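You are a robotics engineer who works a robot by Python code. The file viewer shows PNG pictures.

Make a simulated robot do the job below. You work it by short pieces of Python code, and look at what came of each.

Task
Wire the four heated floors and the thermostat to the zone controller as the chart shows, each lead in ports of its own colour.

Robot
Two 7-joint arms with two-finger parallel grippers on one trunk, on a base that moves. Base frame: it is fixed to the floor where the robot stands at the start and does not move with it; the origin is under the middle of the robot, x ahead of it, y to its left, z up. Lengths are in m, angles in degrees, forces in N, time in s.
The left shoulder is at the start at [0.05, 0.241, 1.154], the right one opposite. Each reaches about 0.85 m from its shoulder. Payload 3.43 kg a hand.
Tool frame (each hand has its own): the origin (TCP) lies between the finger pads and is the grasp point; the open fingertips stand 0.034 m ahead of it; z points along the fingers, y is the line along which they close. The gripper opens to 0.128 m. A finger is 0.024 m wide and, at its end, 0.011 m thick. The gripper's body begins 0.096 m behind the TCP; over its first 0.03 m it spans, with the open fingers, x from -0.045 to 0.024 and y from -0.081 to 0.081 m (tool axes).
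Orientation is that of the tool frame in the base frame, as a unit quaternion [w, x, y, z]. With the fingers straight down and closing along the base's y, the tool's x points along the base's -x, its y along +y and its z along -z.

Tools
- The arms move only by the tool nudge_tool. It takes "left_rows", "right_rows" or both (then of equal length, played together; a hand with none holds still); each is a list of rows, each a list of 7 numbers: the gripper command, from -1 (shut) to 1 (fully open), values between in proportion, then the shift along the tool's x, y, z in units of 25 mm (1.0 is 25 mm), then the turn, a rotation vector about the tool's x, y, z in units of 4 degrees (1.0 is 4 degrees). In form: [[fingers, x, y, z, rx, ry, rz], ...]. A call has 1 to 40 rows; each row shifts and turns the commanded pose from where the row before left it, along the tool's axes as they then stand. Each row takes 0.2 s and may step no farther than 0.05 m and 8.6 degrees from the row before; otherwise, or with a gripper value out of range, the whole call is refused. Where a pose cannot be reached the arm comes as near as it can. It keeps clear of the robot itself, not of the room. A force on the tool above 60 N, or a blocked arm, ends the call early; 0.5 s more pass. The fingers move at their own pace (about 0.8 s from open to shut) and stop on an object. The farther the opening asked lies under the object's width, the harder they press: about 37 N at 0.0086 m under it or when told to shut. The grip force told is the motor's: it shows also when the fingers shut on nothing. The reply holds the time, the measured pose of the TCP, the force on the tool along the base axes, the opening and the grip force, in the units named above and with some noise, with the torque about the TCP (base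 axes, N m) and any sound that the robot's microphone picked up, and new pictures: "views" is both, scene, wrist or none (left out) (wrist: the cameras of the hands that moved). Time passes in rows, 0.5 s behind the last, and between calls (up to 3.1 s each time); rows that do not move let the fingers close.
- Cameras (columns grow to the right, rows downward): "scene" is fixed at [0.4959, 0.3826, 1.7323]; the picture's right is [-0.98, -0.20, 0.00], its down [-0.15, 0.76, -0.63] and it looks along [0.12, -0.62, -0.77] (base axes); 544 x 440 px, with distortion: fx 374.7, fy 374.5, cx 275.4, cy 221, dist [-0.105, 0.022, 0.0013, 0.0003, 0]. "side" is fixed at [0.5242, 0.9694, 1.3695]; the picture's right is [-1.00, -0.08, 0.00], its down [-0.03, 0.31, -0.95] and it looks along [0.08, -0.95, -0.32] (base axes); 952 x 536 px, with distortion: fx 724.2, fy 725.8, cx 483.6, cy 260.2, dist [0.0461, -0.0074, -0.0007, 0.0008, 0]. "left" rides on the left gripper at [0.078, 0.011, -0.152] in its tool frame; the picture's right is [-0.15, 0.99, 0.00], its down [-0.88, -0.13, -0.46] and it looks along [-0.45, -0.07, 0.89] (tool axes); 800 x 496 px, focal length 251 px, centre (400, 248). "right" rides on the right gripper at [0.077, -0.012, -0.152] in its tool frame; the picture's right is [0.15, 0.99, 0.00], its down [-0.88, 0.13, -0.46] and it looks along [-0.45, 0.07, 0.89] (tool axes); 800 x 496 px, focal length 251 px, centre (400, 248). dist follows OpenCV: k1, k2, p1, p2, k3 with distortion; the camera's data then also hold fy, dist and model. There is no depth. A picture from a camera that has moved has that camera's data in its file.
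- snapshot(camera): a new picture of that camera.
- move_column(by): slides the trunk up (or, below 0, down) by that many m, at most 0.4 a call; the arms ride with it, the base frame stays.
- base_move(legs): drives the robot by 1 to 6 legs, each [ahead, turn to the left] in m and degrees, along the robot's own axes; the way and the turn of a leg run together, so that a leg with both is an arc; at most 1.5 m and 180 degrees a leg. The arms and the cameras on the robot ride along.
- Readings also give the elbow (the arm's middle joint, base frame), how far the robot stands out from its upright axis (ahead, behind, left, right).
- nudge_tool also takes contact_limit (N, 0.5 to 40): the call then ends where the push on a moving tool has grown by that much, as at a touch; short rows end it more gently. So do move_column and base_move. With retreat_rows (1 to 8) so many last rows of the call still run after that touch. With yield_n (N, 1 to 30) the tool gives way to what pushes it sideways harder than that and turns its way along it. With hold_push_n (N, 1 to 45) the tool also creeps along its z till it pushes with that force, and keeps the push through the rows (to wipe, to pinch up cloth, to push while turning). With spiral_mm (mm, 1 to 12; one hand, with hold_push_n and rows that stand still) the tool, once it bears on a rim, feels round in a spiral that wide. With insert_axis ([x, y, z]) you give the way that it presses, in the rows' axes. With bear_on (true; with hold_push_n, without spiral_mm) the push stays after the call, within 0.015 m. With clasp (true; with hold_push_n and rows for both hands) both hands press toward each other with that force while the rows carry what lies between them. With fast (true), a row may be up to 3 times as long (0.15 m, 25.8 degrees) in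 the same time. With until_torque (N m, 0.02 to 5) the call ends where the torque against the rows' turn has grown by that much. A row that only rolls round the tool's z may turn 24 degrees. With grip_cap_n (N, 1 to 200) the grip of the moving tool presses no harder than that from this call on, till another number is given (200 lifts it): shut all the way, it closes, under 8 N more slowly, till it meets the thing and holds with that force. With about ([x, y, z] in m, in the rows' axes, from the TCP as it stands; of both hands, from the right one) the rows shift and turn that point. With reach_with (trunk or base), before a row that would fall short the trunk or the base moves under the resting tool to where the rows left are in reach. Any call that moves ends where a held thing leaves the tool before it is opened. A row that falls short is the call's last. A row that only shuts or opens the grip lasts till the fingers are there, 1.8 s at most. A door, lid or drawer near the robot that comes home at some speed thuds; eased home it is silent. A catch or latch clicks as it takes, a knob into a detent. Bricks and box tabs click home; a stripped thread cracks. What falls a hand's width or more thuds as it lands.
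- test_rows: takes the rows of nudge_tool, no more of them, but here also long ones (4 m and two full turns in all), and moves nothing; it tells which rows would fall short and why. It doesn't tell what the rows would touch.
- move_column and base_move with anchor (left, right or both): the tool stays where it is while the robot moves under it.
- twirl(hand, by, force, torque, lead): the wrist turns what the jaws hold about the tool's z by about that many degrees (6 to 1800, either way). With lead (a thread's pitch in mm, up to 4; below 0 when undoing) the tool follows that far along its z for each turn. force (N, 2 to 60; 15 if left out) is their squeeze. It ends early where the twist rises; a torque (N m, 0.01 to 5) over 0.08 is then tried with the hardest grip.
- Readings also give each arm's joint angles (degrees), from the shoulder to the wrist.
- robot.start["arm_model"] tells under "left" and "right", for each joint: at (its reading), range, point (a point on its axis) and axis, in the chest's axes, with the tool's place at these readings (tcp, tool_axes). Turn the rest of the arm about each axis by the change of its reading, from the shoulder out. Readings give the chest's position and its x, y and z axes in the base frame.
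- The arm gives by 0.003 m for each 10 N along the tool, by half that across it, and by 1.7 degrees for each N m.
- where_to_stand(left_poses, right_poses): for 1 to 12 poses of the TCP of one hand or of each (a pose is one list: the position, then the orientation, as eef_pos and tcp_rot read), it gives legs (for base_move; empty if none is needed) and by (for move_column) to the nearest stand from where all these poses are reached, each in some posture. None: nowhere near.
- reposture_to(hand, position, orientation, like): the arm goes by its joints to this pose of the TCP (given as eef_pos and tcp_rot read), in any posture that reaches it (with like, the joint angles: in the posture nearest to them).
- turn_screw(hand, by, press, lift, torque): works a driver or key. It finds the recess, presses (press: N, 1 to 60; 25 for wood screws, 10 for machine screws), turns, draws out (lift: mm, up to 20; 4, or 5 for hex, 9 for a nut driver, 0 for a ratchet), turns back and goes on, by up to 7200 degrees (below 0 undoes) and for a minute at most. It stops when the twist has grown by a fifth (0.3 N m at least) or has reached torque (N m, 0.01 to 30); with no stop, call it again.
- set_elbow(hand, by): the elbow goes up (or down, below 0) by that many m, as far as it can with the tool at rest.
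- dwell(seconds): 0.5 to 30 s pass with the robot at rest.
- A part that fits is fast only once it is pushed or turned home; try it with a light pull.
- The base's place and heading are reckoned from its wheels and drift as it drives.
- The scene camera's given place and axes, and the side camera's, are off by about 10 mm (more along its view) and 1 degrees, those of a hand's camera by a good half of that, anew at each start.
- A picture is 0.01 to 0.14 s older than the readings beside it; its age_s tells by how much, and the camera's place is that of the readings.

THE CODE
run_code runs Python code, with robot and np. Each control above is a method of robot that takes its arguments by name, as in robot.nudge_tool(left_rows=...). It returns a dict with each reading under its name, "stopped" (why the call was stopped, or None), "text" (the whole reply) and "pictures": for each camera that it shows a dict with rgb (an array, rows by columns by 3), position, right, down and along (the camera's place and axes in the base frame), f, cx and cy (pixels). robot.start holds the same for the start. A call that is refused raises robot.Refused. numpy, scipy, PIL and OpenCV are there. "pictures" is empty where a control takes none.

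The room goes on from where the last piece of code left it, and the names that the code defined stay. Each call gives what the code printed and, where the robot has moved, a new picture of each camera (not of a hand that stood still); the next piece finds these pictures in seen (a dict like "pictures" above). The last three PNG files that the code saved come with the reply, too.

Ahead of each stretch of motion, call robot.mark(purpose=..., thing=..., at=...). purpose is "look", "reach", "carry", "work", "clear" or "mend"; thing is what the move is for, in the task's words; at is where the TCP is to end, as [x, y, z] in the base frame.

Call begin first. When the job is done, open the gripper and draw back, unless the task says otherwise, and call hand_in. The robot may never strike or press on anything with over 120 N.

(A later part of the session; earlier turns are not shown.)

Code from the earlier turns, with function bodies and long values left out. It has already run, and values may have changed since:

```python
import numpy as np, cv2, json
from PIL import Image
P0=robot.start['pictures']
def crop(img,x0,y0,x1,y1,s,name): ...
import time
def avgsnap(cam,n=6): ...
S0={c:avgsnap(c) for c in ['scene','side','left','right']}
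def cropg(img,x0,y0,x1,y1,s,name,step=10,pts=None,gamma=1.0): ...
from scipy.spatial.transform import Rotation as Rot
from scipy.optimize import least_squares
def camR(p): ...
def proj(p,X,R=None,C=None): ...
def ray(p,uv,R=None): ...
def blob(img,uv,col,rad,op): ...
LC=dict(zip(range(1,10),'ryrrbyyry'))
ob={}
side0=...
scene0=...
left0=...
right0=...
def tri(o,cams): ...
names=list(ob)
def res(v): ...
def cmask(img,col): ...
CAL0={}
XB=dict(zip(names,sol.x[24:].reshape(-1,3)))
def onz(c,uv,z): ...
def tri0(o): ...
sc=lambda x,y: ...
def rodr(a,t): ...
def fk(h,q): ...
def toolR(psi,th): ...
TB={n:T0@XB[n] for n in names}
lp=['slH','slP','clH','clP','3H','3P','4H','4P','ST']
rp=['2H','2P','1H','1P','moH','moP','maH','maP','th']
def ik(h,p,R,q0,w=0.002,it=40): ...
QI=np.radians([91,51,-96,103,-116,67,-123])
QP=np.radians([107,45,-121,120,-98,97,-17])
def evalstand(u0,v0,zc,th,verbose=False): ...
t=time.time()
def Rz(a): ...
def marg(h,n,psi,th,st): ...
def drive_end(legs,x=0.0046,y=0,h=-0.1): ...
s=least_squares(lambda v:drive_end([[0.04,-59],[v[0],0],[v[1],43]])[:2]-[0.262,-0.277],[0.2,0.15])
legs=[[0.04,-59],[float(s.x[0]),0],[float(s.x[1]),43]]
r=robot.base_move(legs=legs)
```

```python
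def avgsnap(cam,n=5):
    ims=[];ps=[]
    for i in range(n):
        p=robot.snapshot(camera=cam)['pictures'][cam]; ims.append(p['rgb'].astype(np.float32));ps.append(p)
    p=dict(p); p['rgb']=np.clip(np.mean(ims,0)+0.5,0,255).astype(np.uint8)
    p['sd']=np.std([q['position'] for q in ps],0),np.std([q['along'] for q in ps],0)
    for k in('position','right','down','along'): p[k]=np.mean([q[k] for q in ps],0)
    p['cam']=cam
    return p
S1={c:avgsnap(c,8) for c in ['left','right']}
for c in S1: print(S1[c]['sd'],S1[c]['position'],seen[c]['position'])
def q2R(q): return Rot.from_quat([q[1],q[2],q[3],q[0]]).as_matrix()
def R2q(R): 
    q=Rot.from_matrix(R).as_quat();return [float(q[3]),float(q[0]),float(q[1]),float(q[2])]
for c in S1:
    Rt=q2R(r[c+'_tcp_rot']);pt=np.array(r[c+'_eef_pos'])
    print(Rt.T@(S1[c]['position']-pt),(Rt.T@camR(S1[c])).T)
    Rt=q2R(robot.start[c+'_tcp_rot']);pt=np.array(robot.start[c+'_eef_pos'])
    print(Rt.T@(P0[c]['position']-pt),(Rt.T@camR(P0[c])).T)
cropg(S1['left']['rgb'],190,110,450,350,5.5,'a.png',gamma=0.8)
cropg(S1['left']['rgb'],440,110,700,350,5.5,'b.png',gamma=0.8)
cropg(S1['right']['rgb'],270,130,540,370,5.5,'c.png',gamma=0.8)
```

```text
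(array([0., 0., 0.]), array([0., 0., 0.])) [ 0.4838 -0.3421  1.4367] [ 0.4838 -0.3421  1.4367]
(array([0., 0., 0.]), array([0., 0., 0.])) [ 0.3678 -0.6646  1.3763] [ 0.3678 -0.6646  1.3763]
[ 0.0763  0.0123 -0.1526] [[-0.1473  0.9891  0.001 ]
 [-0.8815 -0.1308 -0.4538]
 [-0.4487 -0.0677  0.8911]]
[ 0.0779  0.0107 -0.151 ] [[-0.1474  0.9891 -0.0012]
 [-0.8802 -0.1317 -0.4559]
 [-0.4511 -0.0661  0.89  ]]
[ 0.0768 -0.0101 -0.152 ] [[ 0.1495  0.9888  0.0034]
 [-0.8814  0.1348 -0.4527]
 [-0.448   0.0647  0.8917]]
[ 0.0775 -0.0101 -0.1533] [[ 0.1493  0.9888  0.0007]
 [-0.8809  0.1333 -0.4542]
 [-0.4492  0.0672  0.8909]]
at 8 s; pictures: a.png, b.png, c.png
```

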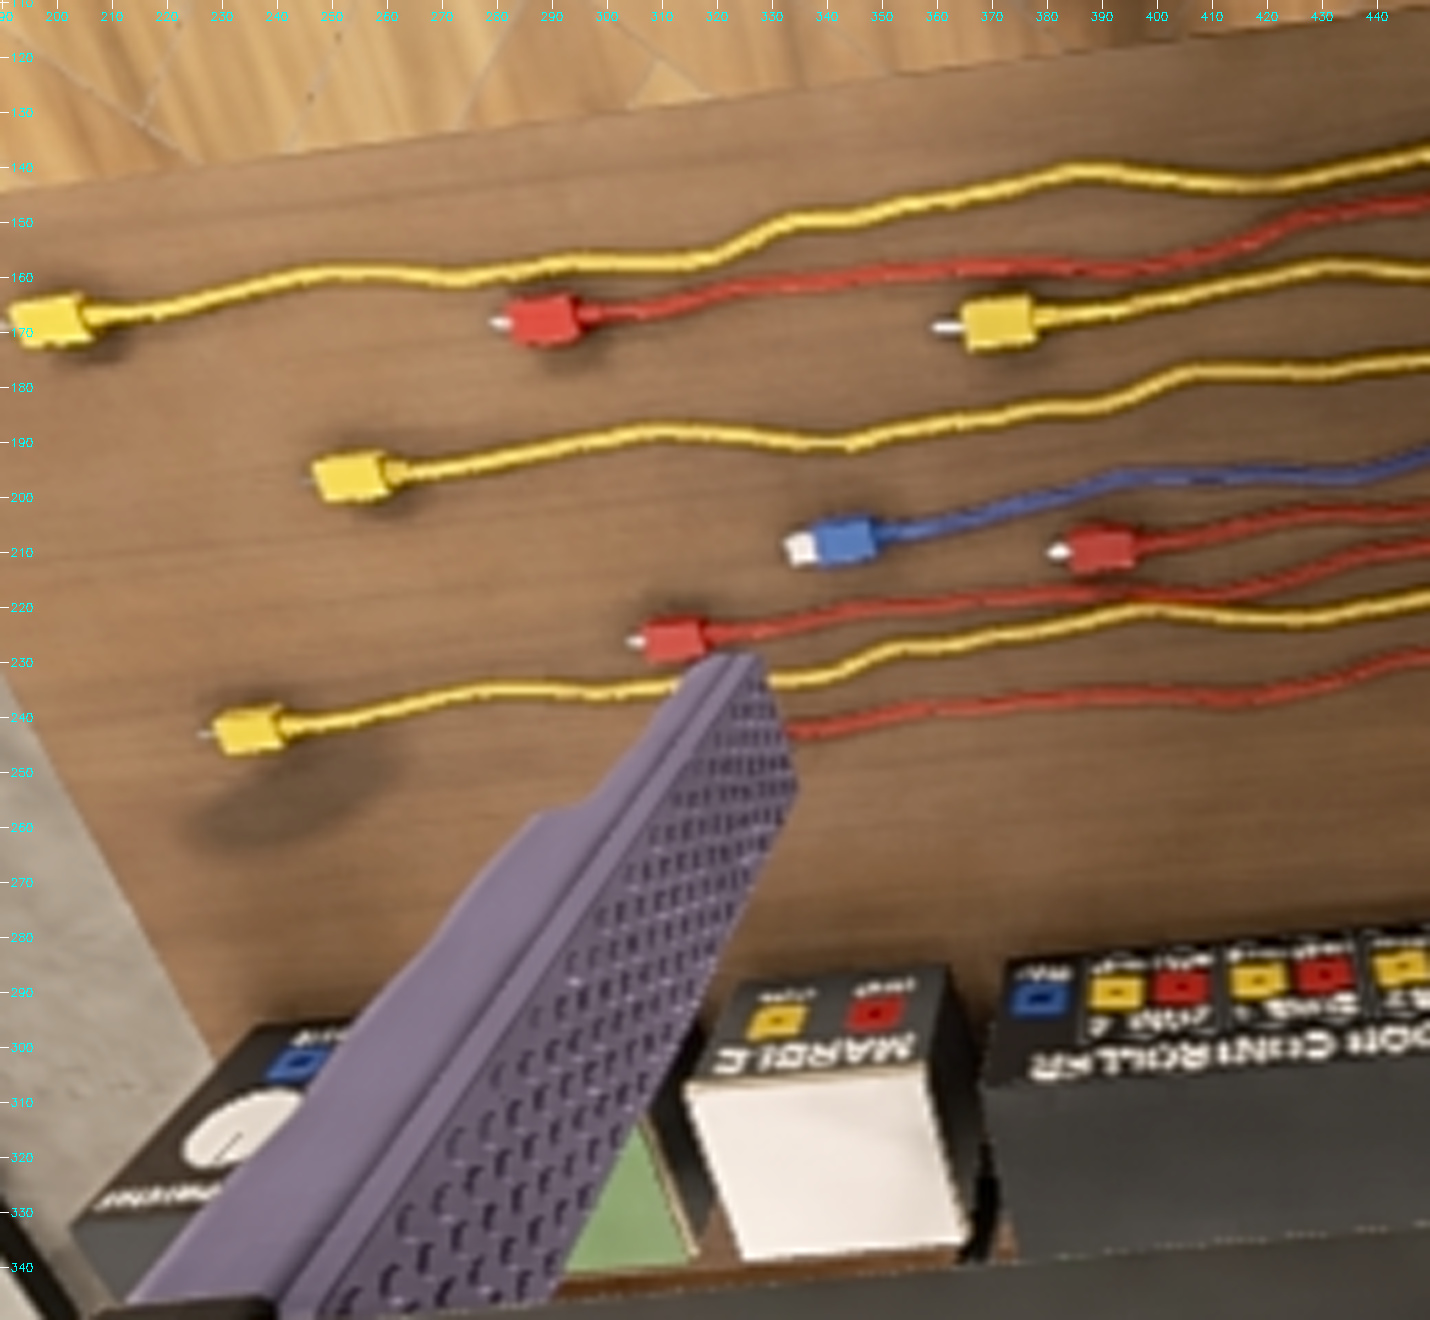

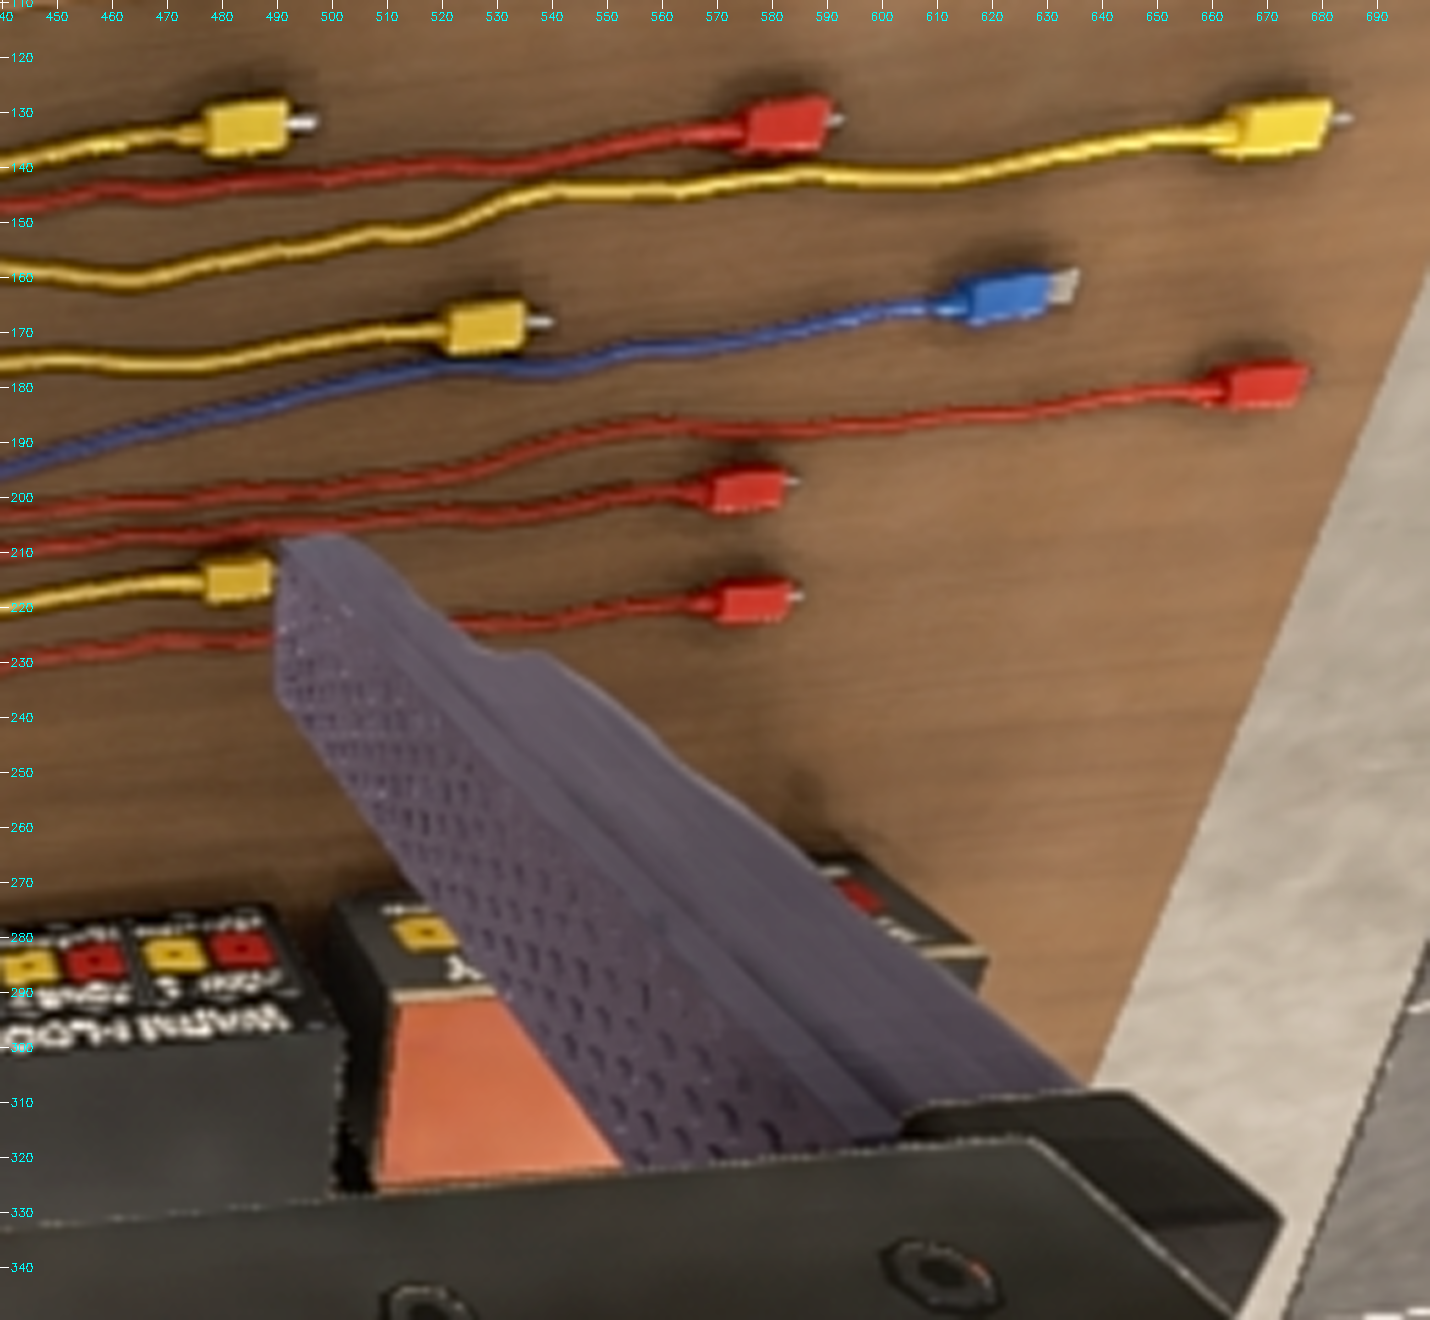

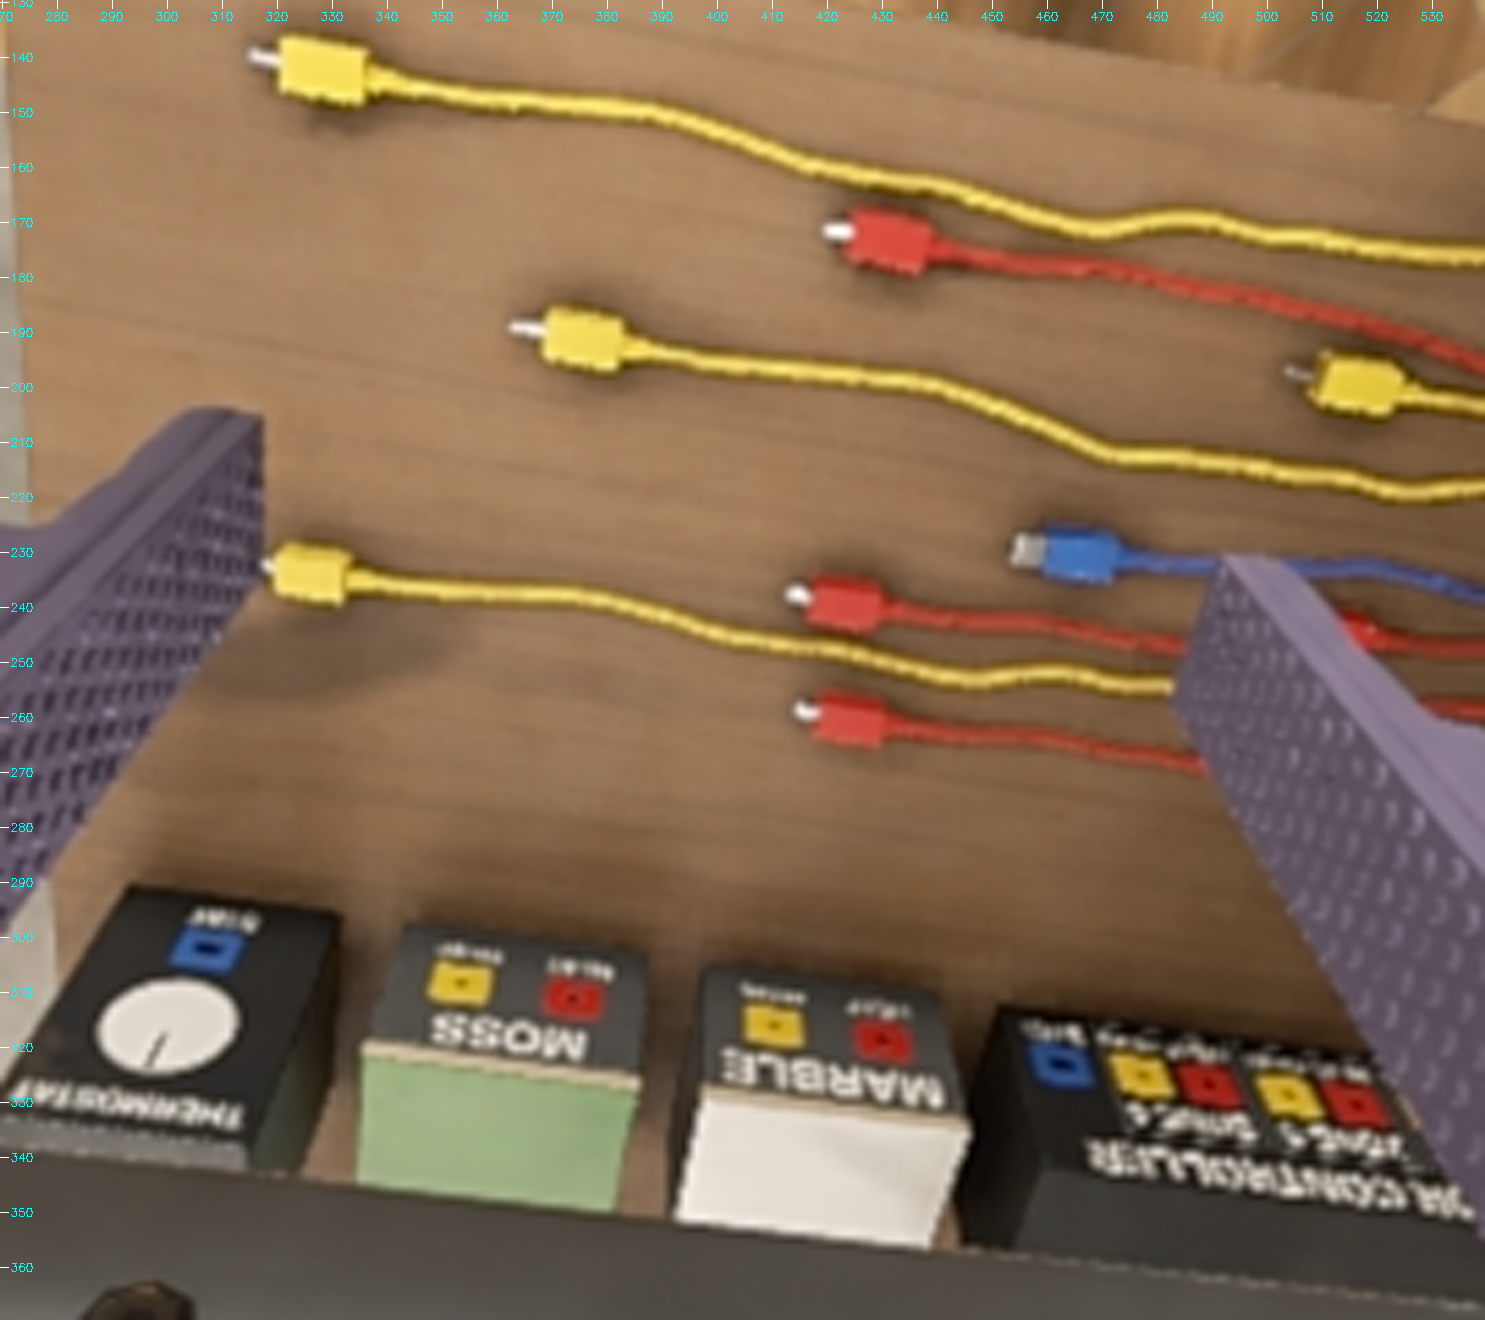

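```python
def tile(ims,name,cols=2):
    h=max(i.shape[0] for i in ims);w=max(i.shape[1] for i in ims)
    ims=[np.pad(i,((0,h-i.shape[0]+4),(0,w-i.shape[1]+4),(0,0))) for i in ims]
    while len(ims)%cols: ims.append(np.zeros_like(ims[0]))
    Image.fromarray(np.vstack([np.hstack(ims[i:i+cols]) for i in range(0,len(ims),cols)])).save(name)
L=S0['left']['rgb'];Rr=S0['right']['rgb'];L1=S1['left']['rgb'];R1=S1['right']['rgb']
tile([cropg(L1,305,220,345,265,11,None,5),cropg(L1,480,200,520,245,11,None,5),cropg(L,480,200,520,245,11,None,5),cropg(Rr,290,195,330,240,11,None,5),cropg(Rr,475,222,515,267,11,None,5),cropg(R1,475,222,515,267,11,None,5)],'a.png',3)
cropg(S1['right']['rgb'],530,170,800,390,5,'b.png',gamma=0.8)
```

```text
at 8 s; pictures: a.png, b.png
```

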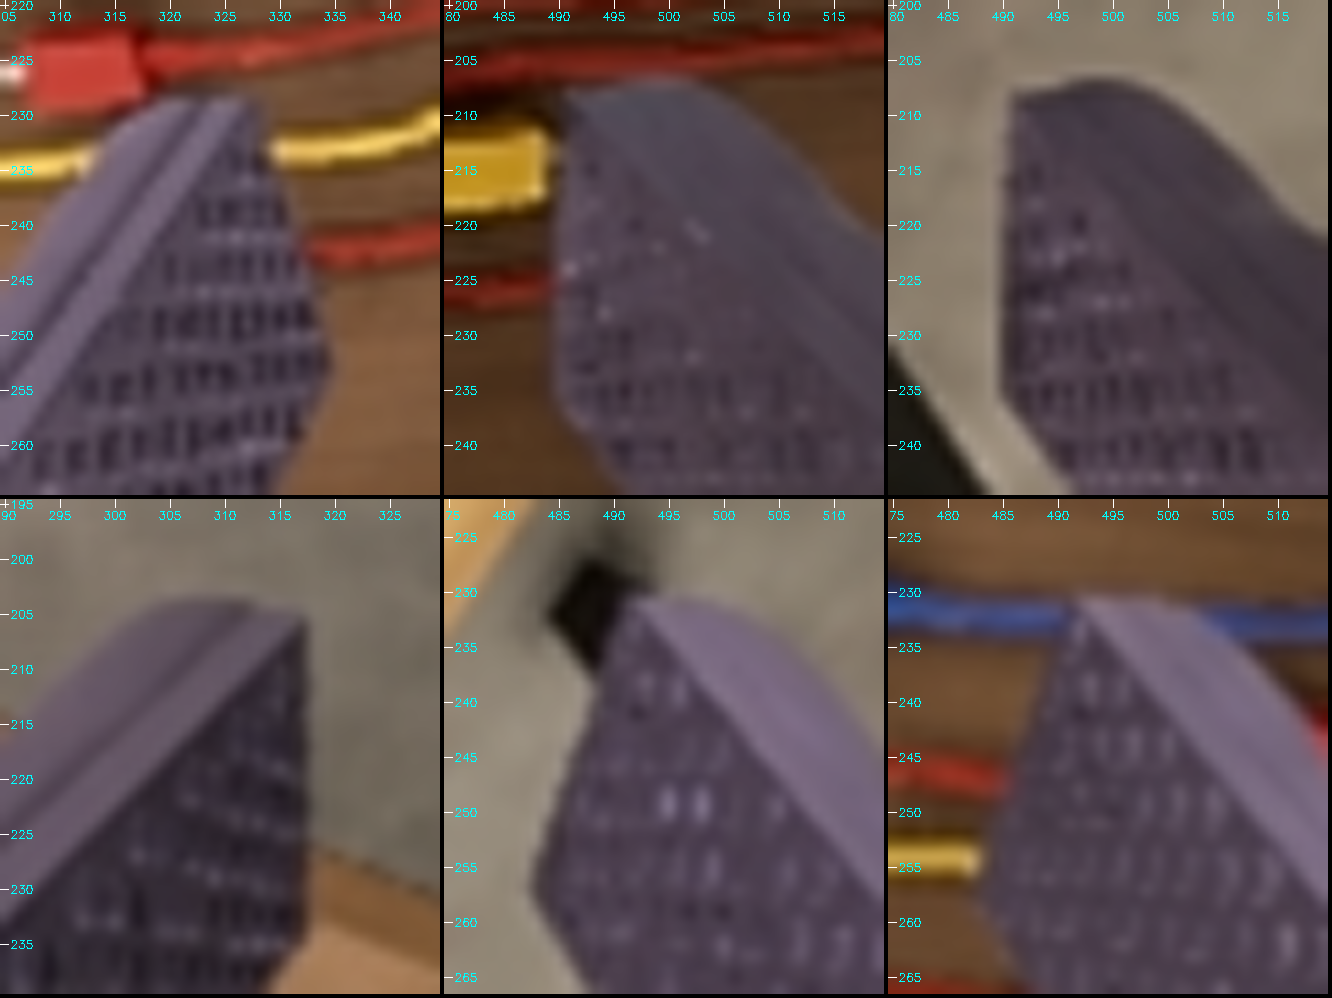

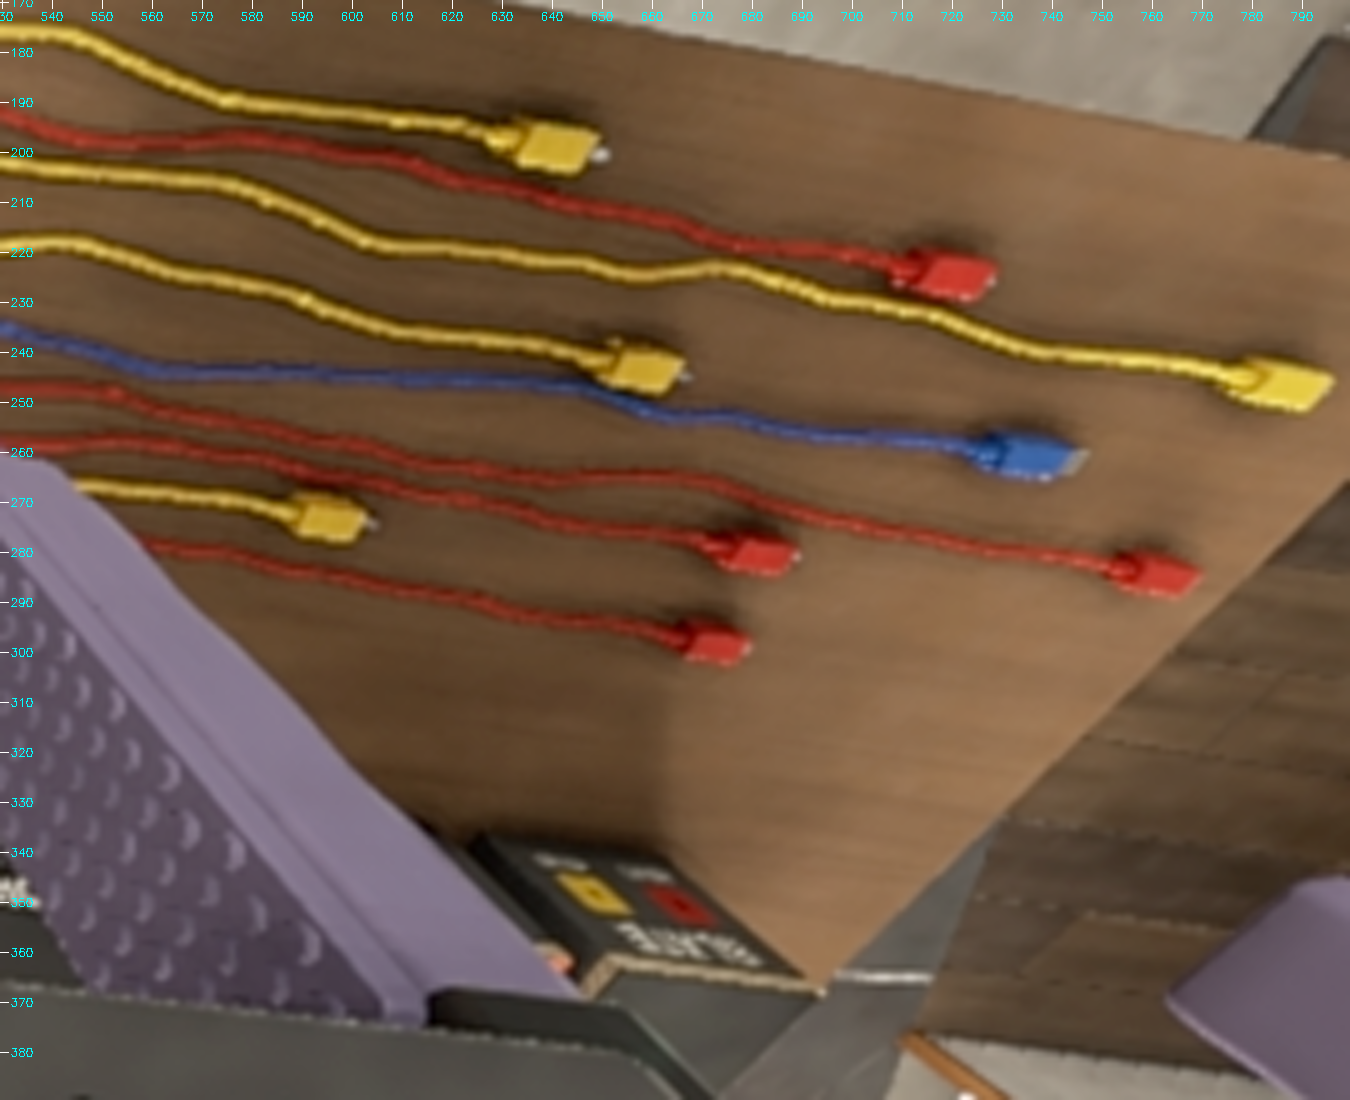

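```python
from scipy import ndimage as ndi
def soft(img,col):
    f=img.astype(np.float32)+4; r,g,b=f[...,0],f[...,1],f[...,2];s=r+g+b
    if col=='r': a=((r-g)/(r+g)-0.24)/(0.50-0.24)
    if col=='y': a=np.minimum(((g-b)/(g+b)-0.20)/(0.42-0.20),(g/r-0.60)/0.14)
    if col=='b': a=((b-r)/(b+r)+0.02)/(0.36)
    return np.clip(a,0,1)
# nominal mounts (tool frame)
def orth(M): u,s,vt=np.linalg.svd(M);return u@vt
MN={'left':(orth(np.array([[-0.148,0.989,0],[-0.881,-0.132,-0.4545],[-0.4495,-0.067,0.8907]]).T),np.array([0.0772,0.0113,-0.152])),
    'right':(orth(np.array([[0.148,0.989,0],[-0.881,0.132,-0.4545],[-0.4495,0.067,0.8907]]).T),np.array([0.0772,-0.0113,-0.152]))}
def toolfrompic(p):
    Rm,tm=MN[p['cam']];R=camR(p)@Rm.T;return R,np.array(p['position'])-R@tm
def boxpts(c,psi,L,W,H,Rb=None):
    Rb=Rz(psi) if Rb is None else Rb
    return c+np.array([[a*L/2,b*W/2,d*H/2] for a in(-1,1) for b in(-1,1) for d in(-1,1)])@Rb.T
DIM={'r':[0.030,0.016,0.014],'y':[0.030,0.016,0.014],'b':[0.030,0.016,0.014]}
def fitshift(p,R,C,c,psi,col,init=None):
    L,W,H=DIM[col];d=Rz(psi)[:,0]
    polys=[proj(p,boxpts(c,psi,L,W,H),R,C),proj(p,boxpts(c-d*(L/2+0.005),psi,0.010,0.007,0.006),R,C),proj(p,boxpts(c-d*(L/2+0.015),psi,0.02,0.0045,0.004),R,C)]
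    c0=proj(p,c,R,C)[0];sh0=np.zeros(2) if init is None else np.array(init)-c0
    rad=int(np.abs(polys[0]-c0).max()+6);s=8;n=(2*rad+1)*s
    T=np.zeros((n,n),np.uint8);B=T.copy()
    for k,q in enumerate(polys):
        hq=cv2.convexHull(np.round(((q-c0+rad)+0.5)*s-0.5).astype(np.int32));cv2.fillConvexPoly(T,hq,1)
        if k==0: cv2.fillConvexPoly(B,hq,1)
    T=cv2.GaussianBlur(T.astype(np.float32),(0,0),0.7*s);B=cv2.dilate(B,cv2.getStructuringElement(cv2.MORPH_ELLIPSE,(4*s+1,)*2))
    yy,xx=np.nonzero(B[::4,::4]);yy*=4;xx*=4;tv=T[yy,xx];px=(xx+0.5)/s-0.5-rad;py=(yy+0.5)/s-0.5-rad
    M=soft(p['rgb'],col)
    f=lambda v:ndi.map_coordinates(M,[py+c0[1]+v[1],px+c0[0]+v[0]],order=1,mode='nearest')-tv
    so=least_squares(lambda v:f(v-100),sh0+100,diff_step=1e-3)
    return c0+so.x-100,np.sqrt(np.mean(so.fun**2))
def portc(p,uv,col,rad):
    s=6;x0=int(round(uv[0]))-rad;y0=int(round(uv[1]))-rad
    im=cv2.resize(p['rgb'][y0:y0+2*rad+1,x0:x0+2*rad+1].astype(np.float32),None,fx=s,fy=s,interpolation=cv2.INTER_LINEAR)
    r_,g,b=im[...,0],im[...,1],im[...,2]
    a={'r':r_-1.6*g,'y':np.minimum(r_,1.3*g)-1.2*b,'b':b-1.1*r_}[col]
    cc=((np.array(uv)-[x0,y0]+0.5)*s).astype(int);k=max(2*s,int(rad*s*0.25))
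    pk=np.percentile(a[max(0,cc[1]-k):cc[1]+k,max(0,cc[0]-k):cc[0]+k],80)
    m=ndi.binary_fill_holes(a>0.5*pk).astype(np.uint8)
    n,l,st,c=cv2.connectedComponentsWithStats(m)
    if n<2: return None,0
    c=(c[1:]+0.5)/s-0.5+[x0,y0];ar=st[1:,4]/s/s;j=np.argmin(np.linalg.norm(c-uv,axis=1)+(ar<6)*100)
    return c[j],ar[j]
PN=names[18:];GN=names[:18]
pcol=lambda n:'b' if n in('ST','th') else ('r' if n[-1]=='H' else 'y')
for c in S0: S0[c]['cam']=c
VIEWS=[]
def addview(p,ports={},plugs={},frame=1,rad=9):
    o={}
    R,C=(CAL0[p['cam']] if frame==0 else (camR(p),np.array(p['position'])))
    for n,uv in ports.items():
        c,a=portc(p,uv,pcol(n),rad)
        if c is not None and np.linalg.norm(c-uv)<1.5: o[n]=c
        else: print('port',p['cam'],n,uv,c); o[n]=np.array(uv,float)
    for n,uv in plugs.items():
        c,e=fitshift(p,R,C,XB[n],-17+(90 if n[1]=='L' else -90),LC[int(n[0])],uv)
        if np.linalg.norm(c-uv)>2: print('plug',p['cam'],n,uv,c,e)
        else: o[n]=c
    VIEWS.append(dict(p=p,o=o,frame=frame))
pl=lambda d:{f'{i}{e}':uv for i,v in d.items() for e,uv in zip('LR',v) if uv is not None}
addview(S0['side'],{n:ob[n]['side'] for n in PN},pl(side0),0)
addview(S0['scene'],{n:ob[n]['scene'] for n in PN},pl(scene0),0,rad=7)
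addview(S0['left'],{n:ob[n]['left'] for n in('th','moP','moH')},pl(left0),0)
addview(S0['right'],{},pl(right0),0)
addview(S1['left'],{'maP':(331,295),'maH':(348.7,293.4),'ST':(378.8,291),'4P':(392.5,290),'4H':(404.5,288.8),'3P':(418.3,287.7),'3H':(430.4,286.6),'2P':(444.6,285.3),'2H':(456.7,284.3),'1P':(471.3,283),'1H':(483.8,282)},
  {'9R':(198.3,167.6),'8R':(288.3,167.7),'7R':(371.3,168.3),'6R':(253.3,196),'5R':(343,208),'4R':(390,209.2),'3R':(312,225.6),'2R':(234.7,242.3),'9L':(484.3,132.7),'8L':(582.7,132.3),'7L':(673,132.7),'6L':(527.7,169),'5L':(622.7,163.7),'4L':(669.3,179.5),'3L':(575.5,198.6),'1L':(576.3,218.6),'2L':(482.7,215)})
addview(S1['right'],{'th':(307.3,302),'moP':(353.3,308.3),'moH':(373.8,311),'maP':(410,316),'maH':(430,318.7),'ST':(462.7,323.2),'4P':(477.3,325),'4H':(489.5,326.7),'3P':(503.8,328.7),'3H':(516,330.3),'slP':(648,348),'slH':(665,350.5)},
  {'9R':(328.3,142.3),'8R':(431,173),'7R':(516,199.3),'6R':(375.7,191.3),'5R':(466,230.7),'3R':(423.7,239.3),'2R':(326.3,234),'1R':(424,260.5),'9L':(640.5,198.7),'8L':(720.5,224.7),'7L':(787,246.5),'6L':(658.3,243),'5L':(735.5,260.5),'4L':(761.5,284.3),'3L':(680.5,280.3),'1L':(672,298),'2L':(595.5,273.3)})
FING={'left':[((0.012,-0.064,0.034),(327.6,228.4)),((-0.012,-0.064,0.034),(334.9,253.2)),((0.012,0.064,0.034),(490.5,207.8)),((-0.012,0.064,0.034),(489.6,235.8))],
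      'right':[((0.012,-0.064,0.034),(317.4,205.2)),((-0.012,-0.064,0.034),(317.6,234.3)),((0.012,0.064,0.034),(491.6,230.4)),((-0.012,0.064,0.034),(482.2,257.6))]}
class Par:
    def __init__(s): s.d={};s.n=0;s.x=[]
    def add(s,k,v): v=np.atleast_1d(np.array(v,float));s.d[k]=slice(s.n,s.n+len(v));s.n+=len(v);s.x+=list(v)
EST={}
def rv(v): return Rot.from_rotvec(v).as_matrix()
def mount(h,E=None):
    E=EST if E is None else E;Rm,tm=MN[h];v=E['he'+h];return rv(v[:3])@Rm,tm+v[3:]
def viewpose(V,i,E):
    p=V['p'];c=p['cam']
    if c in('left','right'):
        Rt,pt=V['tool'] if 'tool' in V else toolfrompic(p)
        v=E.get(f'v{i}',np.zeros(6));Rt=rv(v[:3])@Rt;pt=pt+v[3:];Rm,tm=mount(c,E);R,C=Rt@Rm,pt+Rt@tm
    else:
        v=E['fx'+c];R,C=rv(v[:3])@camR(p),p['position']+v[3:]
    if V['frame']==0:
        o=E['odo'];Ro=Rz(o[2]);c0=np.array([0.2687,-0.2752,0]);R=Ro@R;C=Ro@(C-c0)+c0+[o[0],o[1],0]
    return R,C
def points(E):
    hd=E['hd'][0];T=Rz(hd);X={}
    for j,n in enumerate(PN): X[n]=T@np.array([E['pu'][0]+E['pdu'][BOX[n]],E['pv'][j],E['pz'][0]])
    for j,n in enumerate(GN): X[n]=np.r_[E['g'][2*j:2*j+2],E['gz'][0]]
    return X
BOX={n:{'sl':0,'cl':1,'ma':3,'mo':4,'th':5}.get(n[:2],2) for n in PN}
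def bundle(show=True):
    P=Par();g=lambda k,d:EST.get(k,d)
    for h in('left','right'): P.add('he'+h,g('he'+h,np.zeros(6)))
    for c in('side','scene'): P.add('fx'+c,g('fx'+c,np.zeros(6)))
    P.add('odo',g('odo',np.zeros(3)));P.add('hd',g('hd',-16.83));P.add('pu',g('pu',0.95));P.add('pdu',g('pdu',np.zeros(6)));P.add('pv',g('pv',[TB[n][1] for n in PN]));P.add('pz',g('pz',0.895))
    P.add('g',g('g',np.array([XB[n][:2] for n in GN]).ravel()));P.add('gz',g('gz',0.861));P.add('fg',g('fg',np.zeros(3)))
    for i,V in enumerate(VIEWS):
        if V['p']['cam'] in('left','right'): P.add(f'v{i}',g(f'v{i}',np.zeros(6)))
    def f(x,det=False):
        E={k:x[s] for k,s in P.d.items()};X=points(E);out=[]
        for i,V in enumerate(VIEWS):
            R,C=viewpose(V,i,E);ns=list(V['o'])
            e=proj(V['p'],np.array([X[n] for n in ns]),R,C)-np.array([V['o'][n] for n in ns])
            out.append((e/np.array([0.25 if n in PN else 0.45 for n in ns])[:,None]).ravel())
            if f'v{i}' in E: out+= [E[f'v{i}'][:3]/np.radians(0.1),E[f'v{i}'][3:]/0.0005]
            if det: print(i,V['p']['cam'],len(ns),'rms',np.sqrt((e**2).mean()).round(2),'max',ns[np.abs(e).max(1).argmax()],np.abs(e).max().round(2),(E[f'v{i}']*[57.3,57.3,57.3,1e3,1e3,1e3]).round(2) if f'v{i}' in E else '')
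        for h in FING:
            Rm,tm=mount(h,E);Xf=np.array([a for a,b in FING[h]]);Xf=Xf+np.sign(Xf)*E['fg']
            e=proj(S1[h],Xf,Rm,tm)-np.array([b for a,b in FING[h]]);out.append(e.ravel()/0.4)
            if det: print(h,'fing',e.ravel().round(2))
            out+=[E['he'+h][:3]/np.radians(0.6),E['he'+h][3:]/0.005]
        for c in('side','scene'): out+=[E['fx'+c][:3]/np.radians(1),E['fx'+c][3:]/0.012]
        out+=[E['odo']/[0.015,0.015,1.5],E['pdu']/0.0005,E['fg']/[0.001,0.0003,0.0005]]
        return np.concatenate(out)
    so=least_squares(f,np.array(P.x),loss='soft_l1',x_scale='jac')
    EST.update({k:so.x[s] for k,s in P.d.items()})
    cov=np.linalg.pinv(so.jac.T@so.jac);sd=np.sqrt(np.diag(cov))
    if show:
        f(so.x,True)
        for k in('heleft','heright','odo','hd','pu','pdu','pv','pz','gz','fg'): print(k,EST[k],'+-',sd[P.d[k]][:6])
    return points(EST)
X=bundle()
for n in GN: print(n,Rz(-EST['hd'][0])@X[n])
```

```text
plug side 2L (434, 318) [434.8429 316.1045] 0.29159102
plug left 8R (167, 263.5) [169.2789 263.2377] 0.15940145
plug right 2R (134, 270) [135.8257 268.9704] 0.22695163
plug right 4R (328, 320) [330.2794 320.0364] 0.29351988
plug right 8L (510, 343) [509.0598 340.6382] 0.12840846
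plug left 8R (288.3, 167.7) [290.366  167.5366] 0.15674114
plug left 8L (582.7, 132.3) [580.551  131.9661] 0.31109828
plug left 5L (622.7, 163.7) [620.6851 163.503 ] 0.14714816
plug left 4L (669.3, 179.5) [666.4873 179.198 ] 0.09267709
plug right 8L (720.5, 224.7) [717.4932 224.0849] 0.28282624
plug right 7L (787, 246.5) [784.9642 246.7134] 0.3307875
plug right 5L (735.5, 260.5) [733.1501 260.4657] 0.13648377
plug right 4L (761.5, 284.3) [759.0185 283.7425] 0.10356607
plug right 1L (672, 298) [670.0765 297.2515] 0.13914986
0 side 35 rms 0.21 max 4R 0.66 
1 scene 36 rms 0.21 max 7L 0.72 
2 left 15 rms 0.21 max 7L 0.66 [-0.04 -0.01  0.    0.05 -0.03 -0.04]
3 right 6 rms 0.26 max 5R 0.74 [-0.04  0.02  0.01 -0.04  0.03  0.02]
4 left 24 rms 0.16 max 6L 0.51 [ 0.03 -0.02  0.   -0.06  0.08  0.05]
5 right 24 rms 0.21 max 3L 0.66 [ 0.04 -0.03 -0.02  0.05 -0.08 -0.02]
left fing [-0.04 -0.16  0.04  0.26 -0.03  0.21  0.   -0.34]
right fing [ 0.13 -0.12 -0.1   0.29 -0.05  0.04  0.03 -0.2 ]
heleft [ 0.0128 -0.0091 -0.0129  0.0048 -0.0052  0.0014] +- [0.0017 0.003  0.0021 0.0007 0.0005 0.0011]
heright [ 0.0062 -0.0039 -0.0019 -0.0028 -0.0018  0.0136] +- [0.0017 0.0032 0.0021 0.0007 0.0004 0.0011]
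odo [ 0.0089 -0.0009 -0.0922] +- [0.0014 0.0019 0.1278]
hd [-16.6675] +- [0.1392]
pu [0.9659] +- [0.002]
pdu [ 0.0001  0.      0.     -0.0001 -0.0001  0.0001] +- [0.0004 0.0004 0.0003 0.0003 0.0004 0.0004]
pv [ 0.2474  0.1978  0.1082  0.0584 -0.0288 -0.0601 -0.0983 -0.1299 -0.1683 -0.1998 -0.2379 -0.2696 -0.3076 -0.3901 -0.4401 -0.5302 -0.58   -0.6899] +- [0.003  0.0028 0.0026 0.0025 0.0024 0.0023]
pz [0.8904] +- [0.0022]
gz [0.8576] +- [0.002]
fg [-0.0004  0.0001 -0.0001] +- [0.0002 0.0003 0.0005]
1L [0.8241 0.1944 0.8576]
1R [ 0.8229 -0.4308  0.8576]
2L [ 0.7904 -0.0285  0.8576]
2R [ 0.794  -0.6585  0.8576]
3L [0.7719 0.181  0.8576]
3R [ 0.7709 -0.4441  0.8576]
4L [0.75   0.3797 0.8576]
4R [ 0.7505 -0.2465  0.8576]
5L [0.7038 0.268  0.8576]
5R [ 0.7342 -0.3582  0.8576]
6L [0.6917 0.0669 0.8576]
6R [ 0.6818 -0.5629  0.8576]
7L [0.6526 0.3521 0.8576]
7R [ 0.6508 -0.2777  0.8576]
8L [0.6299 0.1684 0.8576]
8R [ 0.6289 -0.4585  0.8576]
9L [ 0.6065 -0.0313  0.8576]
9R [ 0.6053 -0.6603  0.8576]
at 8 s; pictures: none, as the robot has not moved
```

```python
HD=EST['hd'][0];TT=Rz(HD)
TB={n:TT.T@X[n] for n in X}
ch=TT.T@np.array([0.2682,-0.2747,1.2155]);st=(ch[0],ch[1],-15.72-HD,ch[2]);print(st)
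for du in (0,0.025):
  s2=(st[0]+du,)+st[1:]
  for th in (25,30,35,40):
        print(' ',th,'L',' '.join(f"{n}:{marg('left',n,0,th,s2)}" for n in ['slH','clP','4H','4P','ST']),'|',' '.join(f"{i}:{marg('left',f'{i}L',90,th,s2)}" for i in range(1,10)))
        print('     R',' '.join(f"{n}:{marg('right',n,0,th,s2)}" for n in ['1H','1P','2H','moP','th']),'|',' '.join(f"{i}:{marg('right',f'{i}R',-90,th,s2)}" for i in range(1,10)))
def rowsto(p0,R0,p1,R1,g=1.0):
    return [float(g)]+list(R0.T@(p1-p0)/0.025)+list(np.degrees(Rot.from_matrix(R0.T@R1).as_rotvec())/4)
def tp(n,psi,th,back=0.02):
    R=TT@toolR(psi,th);return X[n]-(TT[:,0]*back if psi==0 else 0)-R[:,2]*0.028,R
pl_,Rl_=np.array(r['left_eef_pos']),q2R(r['left_tcp_rot'])
a=tp('1L',90,33);
for n in ['ST','4P','slH']:
    b=tp(n,0,35)
    rr=robot.test_rows(left_rows=[rowsto(pl_,Rl_,*a),rowsto(*a,*b)]);print(n,rr)
```

```text
(np.float64(0.33572023594790046), np.float64(-0.18623440384388176), np.float64(0.9474667785277173), np.float64(1.2155))
  25 L slH:12j7 clP:45j7 4H:18j2 4P:12j2 ST:3j2 | 1:26j6 2:25j6 3:24j6 4:31j6 5:23j6 6:24j6 7:26j4 8:9j4 9:20j4
     R 1H:-7 1P:5j2 2H:14j2 moP:21j7 th:-2 | 1:25j6 2:27j6 3:25j6 4:23j2 5:26j6 6:18j4 7:27j6 8:10j4 9:9j4
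  30 L slH:17j7 clP:42j5 4H:20j2 4P:14j2 ST:6j2 | 1:24j6 2:22j6 3:22j6 4:29j6 5:20j6 6:23j6 7:24j4 8:11j4 9:23j4
     R 1H:0j2 1P:8j2 2H:16j2 moP:26j7 th:1j7 | 1:23j6 2:25j6 3:23j6 4:19j2 5:24j6 6:17j6 7:23j2 8:13j4 9:9j4
  35 L slH:22j7 clP:33j5 4H:21j2 4P:15j2 ST:7j2 | 1:22j6 2:19j6 3:20j6 4:27j6 5:17j6 6:21j3 7:22j6 8:12j4 9:23j6
     R 1H:2j2 1P:9j2 2H:17j2 moP:31j7 th:4j7 | 1:21j6 2:23j6 3:21j6 4:15j2 5:21j6 6:15j6 7:19j2 8:15j4 9:9j4
  40 L slH:28j7 clP:23j5 4H:21j2 4P:15j2 ST:8j2 | 1:21j6 2:16j6 3:19j6 4:24j6 5:15j6 6:19j3 7:18j6 8:14j4 9:20j6
     R 1H:3j2 1P:10j2 2H:17j2 moP:36j5 th:8j7 | 1:19j6 2:21j6 3:19j6 4:11j2 5:18j6 6:14j6 7:15j2 8:16j3 9:9j4
  25 L slH:15j7 clP:47j5 4H:21j2 4P:15j2 ST:7j2 | 1:25j6 2:25j6 3:23j6 4:31j6 5:22j6 6:20j4 7:21j4 8:5j4 9:16j4
     R 1H:1j2 1P:9j2 2H:17j2 moP:24j7 th:1j7 | 1:25j6 2:26j6 3:24j6 4:23j2 5:26j6 6:13j4 7:26j2 8:6j4 9:5j4
  30 L slH:20j7 clP:39j5 4H:22j2 4P:16j2 ST:8j2 | 1:23j6 2:23j6 3:21j6 4:28j6 5:19j6 6:23j4 7:20j4 8:6j4 9:20j4
     R 1H:3j2 1P:10j2 2H:18j2 moP:28j7 th:3j7 | 1:23j6 2:24j6 3:23j6 4:19j2 5:24j6 6:14j4 7:22j2 8:8j4 9:5j4
  35 L slH:24j7 clP:30j5 4H:22j2 4P:16j2 ST:9j2 | 1:22j6 2:20j6 3:19j6 4:26j6 5:16j6 6:20j3 7:19j4 8:8j4 9:23j6
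     R 1H:4j2 1P:11j2 2H:18j2 moP:33j7 th:7j7 | 1:21j6 2:21j6 3:21j6 4:15j2 5:22j6 6:14j6 7:18j2 8:11j4 9:5j4
  40 L slH:30j7 clP:21j5 4H:22j2 4P:17j2 ST:10j2 | 1:20j6 2:17j6 3:18j6 4:23j6 5:13j6 6:18j3 7:18j6 8:10j4 9:20j2
     R 1H:5j2 1P:11j2 2H:18j2 moP:33j5 th:11j7 | 1:19j6 2:19j6 3:19j6 4:11j2 5:19j6 6:13j6 7:14j2 8:14j4 9:5j4
ST {'stopped': None, 'text': 'every row is in reach', 'every row is in reach': '', 'pictures': {}}
4P {'stopped': None, 'text': 'every row is in reach', 'every row is in reach': '', 'pictures': {}}
slH {'stopped': None, 'text': 'every row is in reach', 'every row is in reach': '', 'pictures': {}}
at 8 s; pictures: scene, side
```

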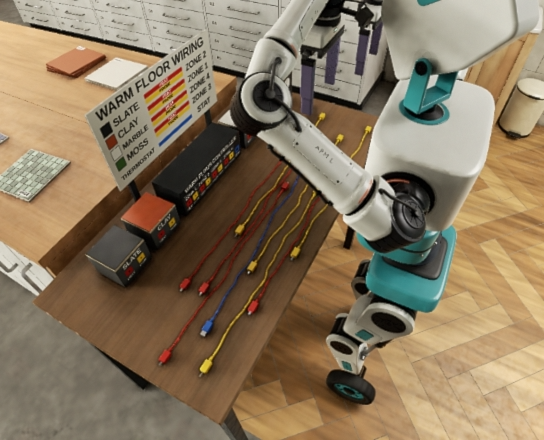

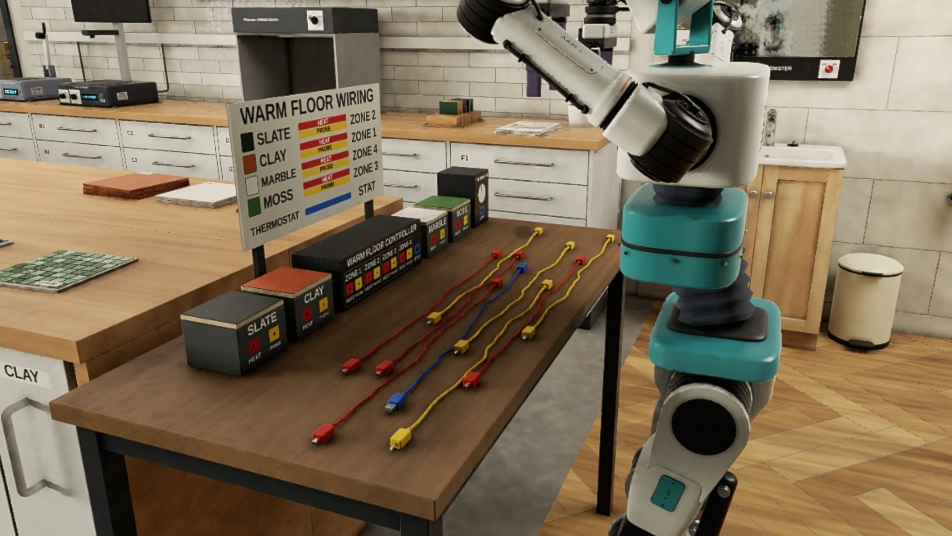

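```python
from scipy.spatial.transform import Slerp
from scipy.interpolate import CubicSpline, PchipInterpolator
HANDS=('left','right');CUR={};GR={'left':1.0,'right':1.0};LAST={};LOG=[]
gw=lambda w:float(np.clip(2*w/0.128-1,-1,1))
def meanR(Rs,w=None): return Rot.from_matrix(np.array(Rs)).mean(w).as_matrix()
def upd(r):
    LAST.clear();LAST.update(r)
    for h in HANDS: CUR[h]=(np.array(r[h+'_eef_pos'],float),q2R(r[h+'_tcp_rot']))
    LOG.append({k:v for k,v in r.items() if k!='pictures'})
def brief(r,hs=HANDS):
    print('t',r['t'],'stopped',r['stopped'],{k:v for k,v in r.items() if not k.startswith(('left_','right_')) and k not in('t','stopped','text','pictures','trunk travel left (down, up)','robot x, y, heading','stands out','chest position','chest axes')})
    for h in hs: print(' ',h,'uvz',TT.T@np.array(r[h+'_eef_pos']),'F',(TT.T@np.array(r[h+'_force'])).round(1),'w',r[h+'_gripper_width'],'g',r[h+'_grip_force'],'q',r[h+'_joint angles'])
def torows(start,poses,grips):
    rows=[];p,R=start
    for (p1,R1),g in zip(poses,grips):
        rows.append([float(x) for x in rowsto(p,R,p1,R1,g)]);p,R=p1,R1
    return rows
def curve(way,n=400):
    P=np.array([w[0] for w in way]);Rs=Rot.from_matrix(np.array([w[1] for w in way]))
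    d=np.maximum(np.linalg.norm(np.diff(P,axis=0),axis=1),0.15*(Rs[:-1].inv()*Rs[1:]).magnitude())+1e-6
    k=np.r_[0,np.cumsum(d)];k/=k[-1];s=np.linspace(0,1,n)
    Pl=P@TT
    PP=(PchipInterpolator(k,Pl)(s) if len(way)>2 else Pl[0]+s[:,None]*(Pl[1]-Pl[0]))@TT.T
    return PP,Slerp(k,Rs)(s)
def plan(ways,vmax=0.042,wmax=7.8,nmin=2):
    C={h:curve(w) for h,w in ways.items()};S={}
    for h,(PP,RR) in C.items():
        ds=np.maximum(np.linalg.norm(np.diff(PP,axis=0),axis=1)/vmax,np.degrees((RR[:-1].inv()*RR[1:]).magnitude())/wmax)+1e-9
        S[h]=np.r_[0,np.cumsum(ds)]
    tot=max(s[-1] for s in S.values());N=max(nmin,int(np.ceil(tot)))
    while True:
        v=np.minimum(1,np.minimum(np.arange(1,N+1),np.arange(N,0,-1))/2.6)
        if v.sum()>=tot: break
        N+=1
    fr=np.cumsum(v)/v.sum();out={}
    for h,(PP,RR) in C.items():
        t=np.interp(fr*S[h][-1],S[h],np.arange(len(PP)));sl=Slerp(np.arange(len(PP)),RR)
        out[h]=list(zip(np.array([np.interp(t,np.arange(len(PP)),PP[:,j]) for j in range(3)]).T,sl(t).as_matrix()))
    return out
def mkrows(ways,grip={},gfrom=0.0,tail=0,start=None,**kw):
    st_=start or CUR
    po=plan({h:[st_[h]]+list(w) for h,w in ways.items()},**kw);R={}
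    for h,ps in po.items():
        N=len(ps);g1=grip.get(h,GR[h]);gs=[g1 if i>=gfrom*N else GR[h] for i in range(N)]
        R[h+'_rows']=torows(st_[h],ps,gs)+[[gs[-1],0,0,0,0,0,0]]*tail
    return R
def run(R,test=True,show=True,**kw):
    if test:
        t=robot.test_rows(**R)['text']
        if 'every row is in reach' not in t: print('NOT RUN:',t);raise RuntimeError('reach')
    r=robot.nudge_tool(**R,**kw);upd(r)
    for h in HANDS:
        if h+'_rows' in R: GR[h]=R[h+'_rows'][-1][0]
    if show: brief(r,[h for h in HANDS if h+'_rows' in R])
    return r
def perr(h,T): 
    p,R=CUR[h];return ((TT.T@(p-T[0]))*1000).round(1),np.degrees(TT.T@Rot.from_matrix(R@T[1].T).as_rotvec()).round(2)
ZT=0.8503
def grasp_pose(c,psi,th,L=0.028,h0=0.002,front=0.004):
    R=TT@toolR(psi,th);d=TT@Rz(psi)[:,0]
    K=np.r_[c[:2],ZT+h0]+d*(L/2-front-0.024*np.cos(np.radians(th)))
    return K-R@np.array([0.012,0,0.034]),R
back=lambda T,d:(T[0]-T[1][:,2]*d,T[1])
upd(r)
GL=grasp_pose(X['1L'],90,30);GRt=grasp_pose(X['1R'],-90,30)
HL=back(GL,0.06);HR=back(GRt,0.10)
robot.mark(purpose='reach',thing='red lead, its left plug',at=[float(x) for x in GL[0]])
r=run(mkrows({'left':[HL]},{'left':gw(0.034)},tail=1));print(perr('left',HL))
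qq,e,mg=ik('right',Rz(15.72)@(HR[0]-[0.2682,-0.2747,1.2155]),Rz(15.72)@HR[1],QP);print(np.degrees(qq),e)
robot.mark(purpose='reach',thing='red lead, its right plug',at=[float(x) for x in GRt[0]])
r=robot.reposture_to(hand='right',position=[float(x) for x in HR[0]],orientation=R2q(HR[1]),like=[float(x) for x in np.degrees(qq)]);upd(r);print(r['text']);print(perr('right',HR),perr('left',HL))
```

```text
t 11.0 stopped None {"left joints allow a turn about the tool's z of": [130.0, -210.0]}
  left uvz [0.825  0.1487 0.9388] F [ 0.1  0.2 -0.3] w 0.0344 g 0.1 q [105.3, 34.8, -125.6, 92.6, -96.1, 87.5, -35.1]
(array([ 0.9,  1.7, -0.9]), array([ 0.08, -0.01,  0.07]))
[ 105.9059   15.7256 -119.0901   86.7738  -84.4551   94.6078  -23.5861] 7.878500479744492e-06
t: 15.9
left_eef_pos: [0.833, -0.0947, 0.9389]
left_tcp_rot: [0.209, -0.577, 0.775, 0.154]
left_force: [-0.2, 0.0, 0.5]
left_ft_torque: [0.0, -0.02, -0.03]
left_gripper_width: 0.0344
left_grip_force: 0.0
left_joint angles: [105.7, 34.8, -125.7, 92.8, -96.0, 87.5, -35.2]
left_elbow: [0.6718, 0.0317, 1.274]
right_eef_pos: [0.6848, -0.5846, 0.9754]
right_tcp_rot: [0.155, 0.775, 0.577, -0.207]
right_force: [-0.8, -0.1, -0.8]
right_ft_torque: [-0.01, 0.02, -0.03]
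right_gripper_width: 0.1279
right_grip_force: 0.1
right_joint angles: [105.4, 16.2, -118.0, 86.6, -85.2, 95.4, -23.8]
right_elbow: [0.5142, -0.6683, 1.2857]
trunk travel left (down, up): [-0.386, 0.015]
robot x, y, heading: [0.269, -0.2753, -15.7]
stands out: [0.567, 0.28, 0.479, 0.381]
chest position: [0.2659, -0.2736, 1.2137]
chest axes: [[0.9627, -0.2705, 0.0001], [0.2705, 0.9627, 0.0001], [-0.0001, -0.0001, 1.0]]
(array([ 0.8, -0.3,  1.1]), array([ 0.03, -0.08,  0.03])) (array([ 1. ,  1.2, -0.8]), array([ 0.08, -0.14, -0.03]))
at 16 s; pictures: scene, right, left, side
```

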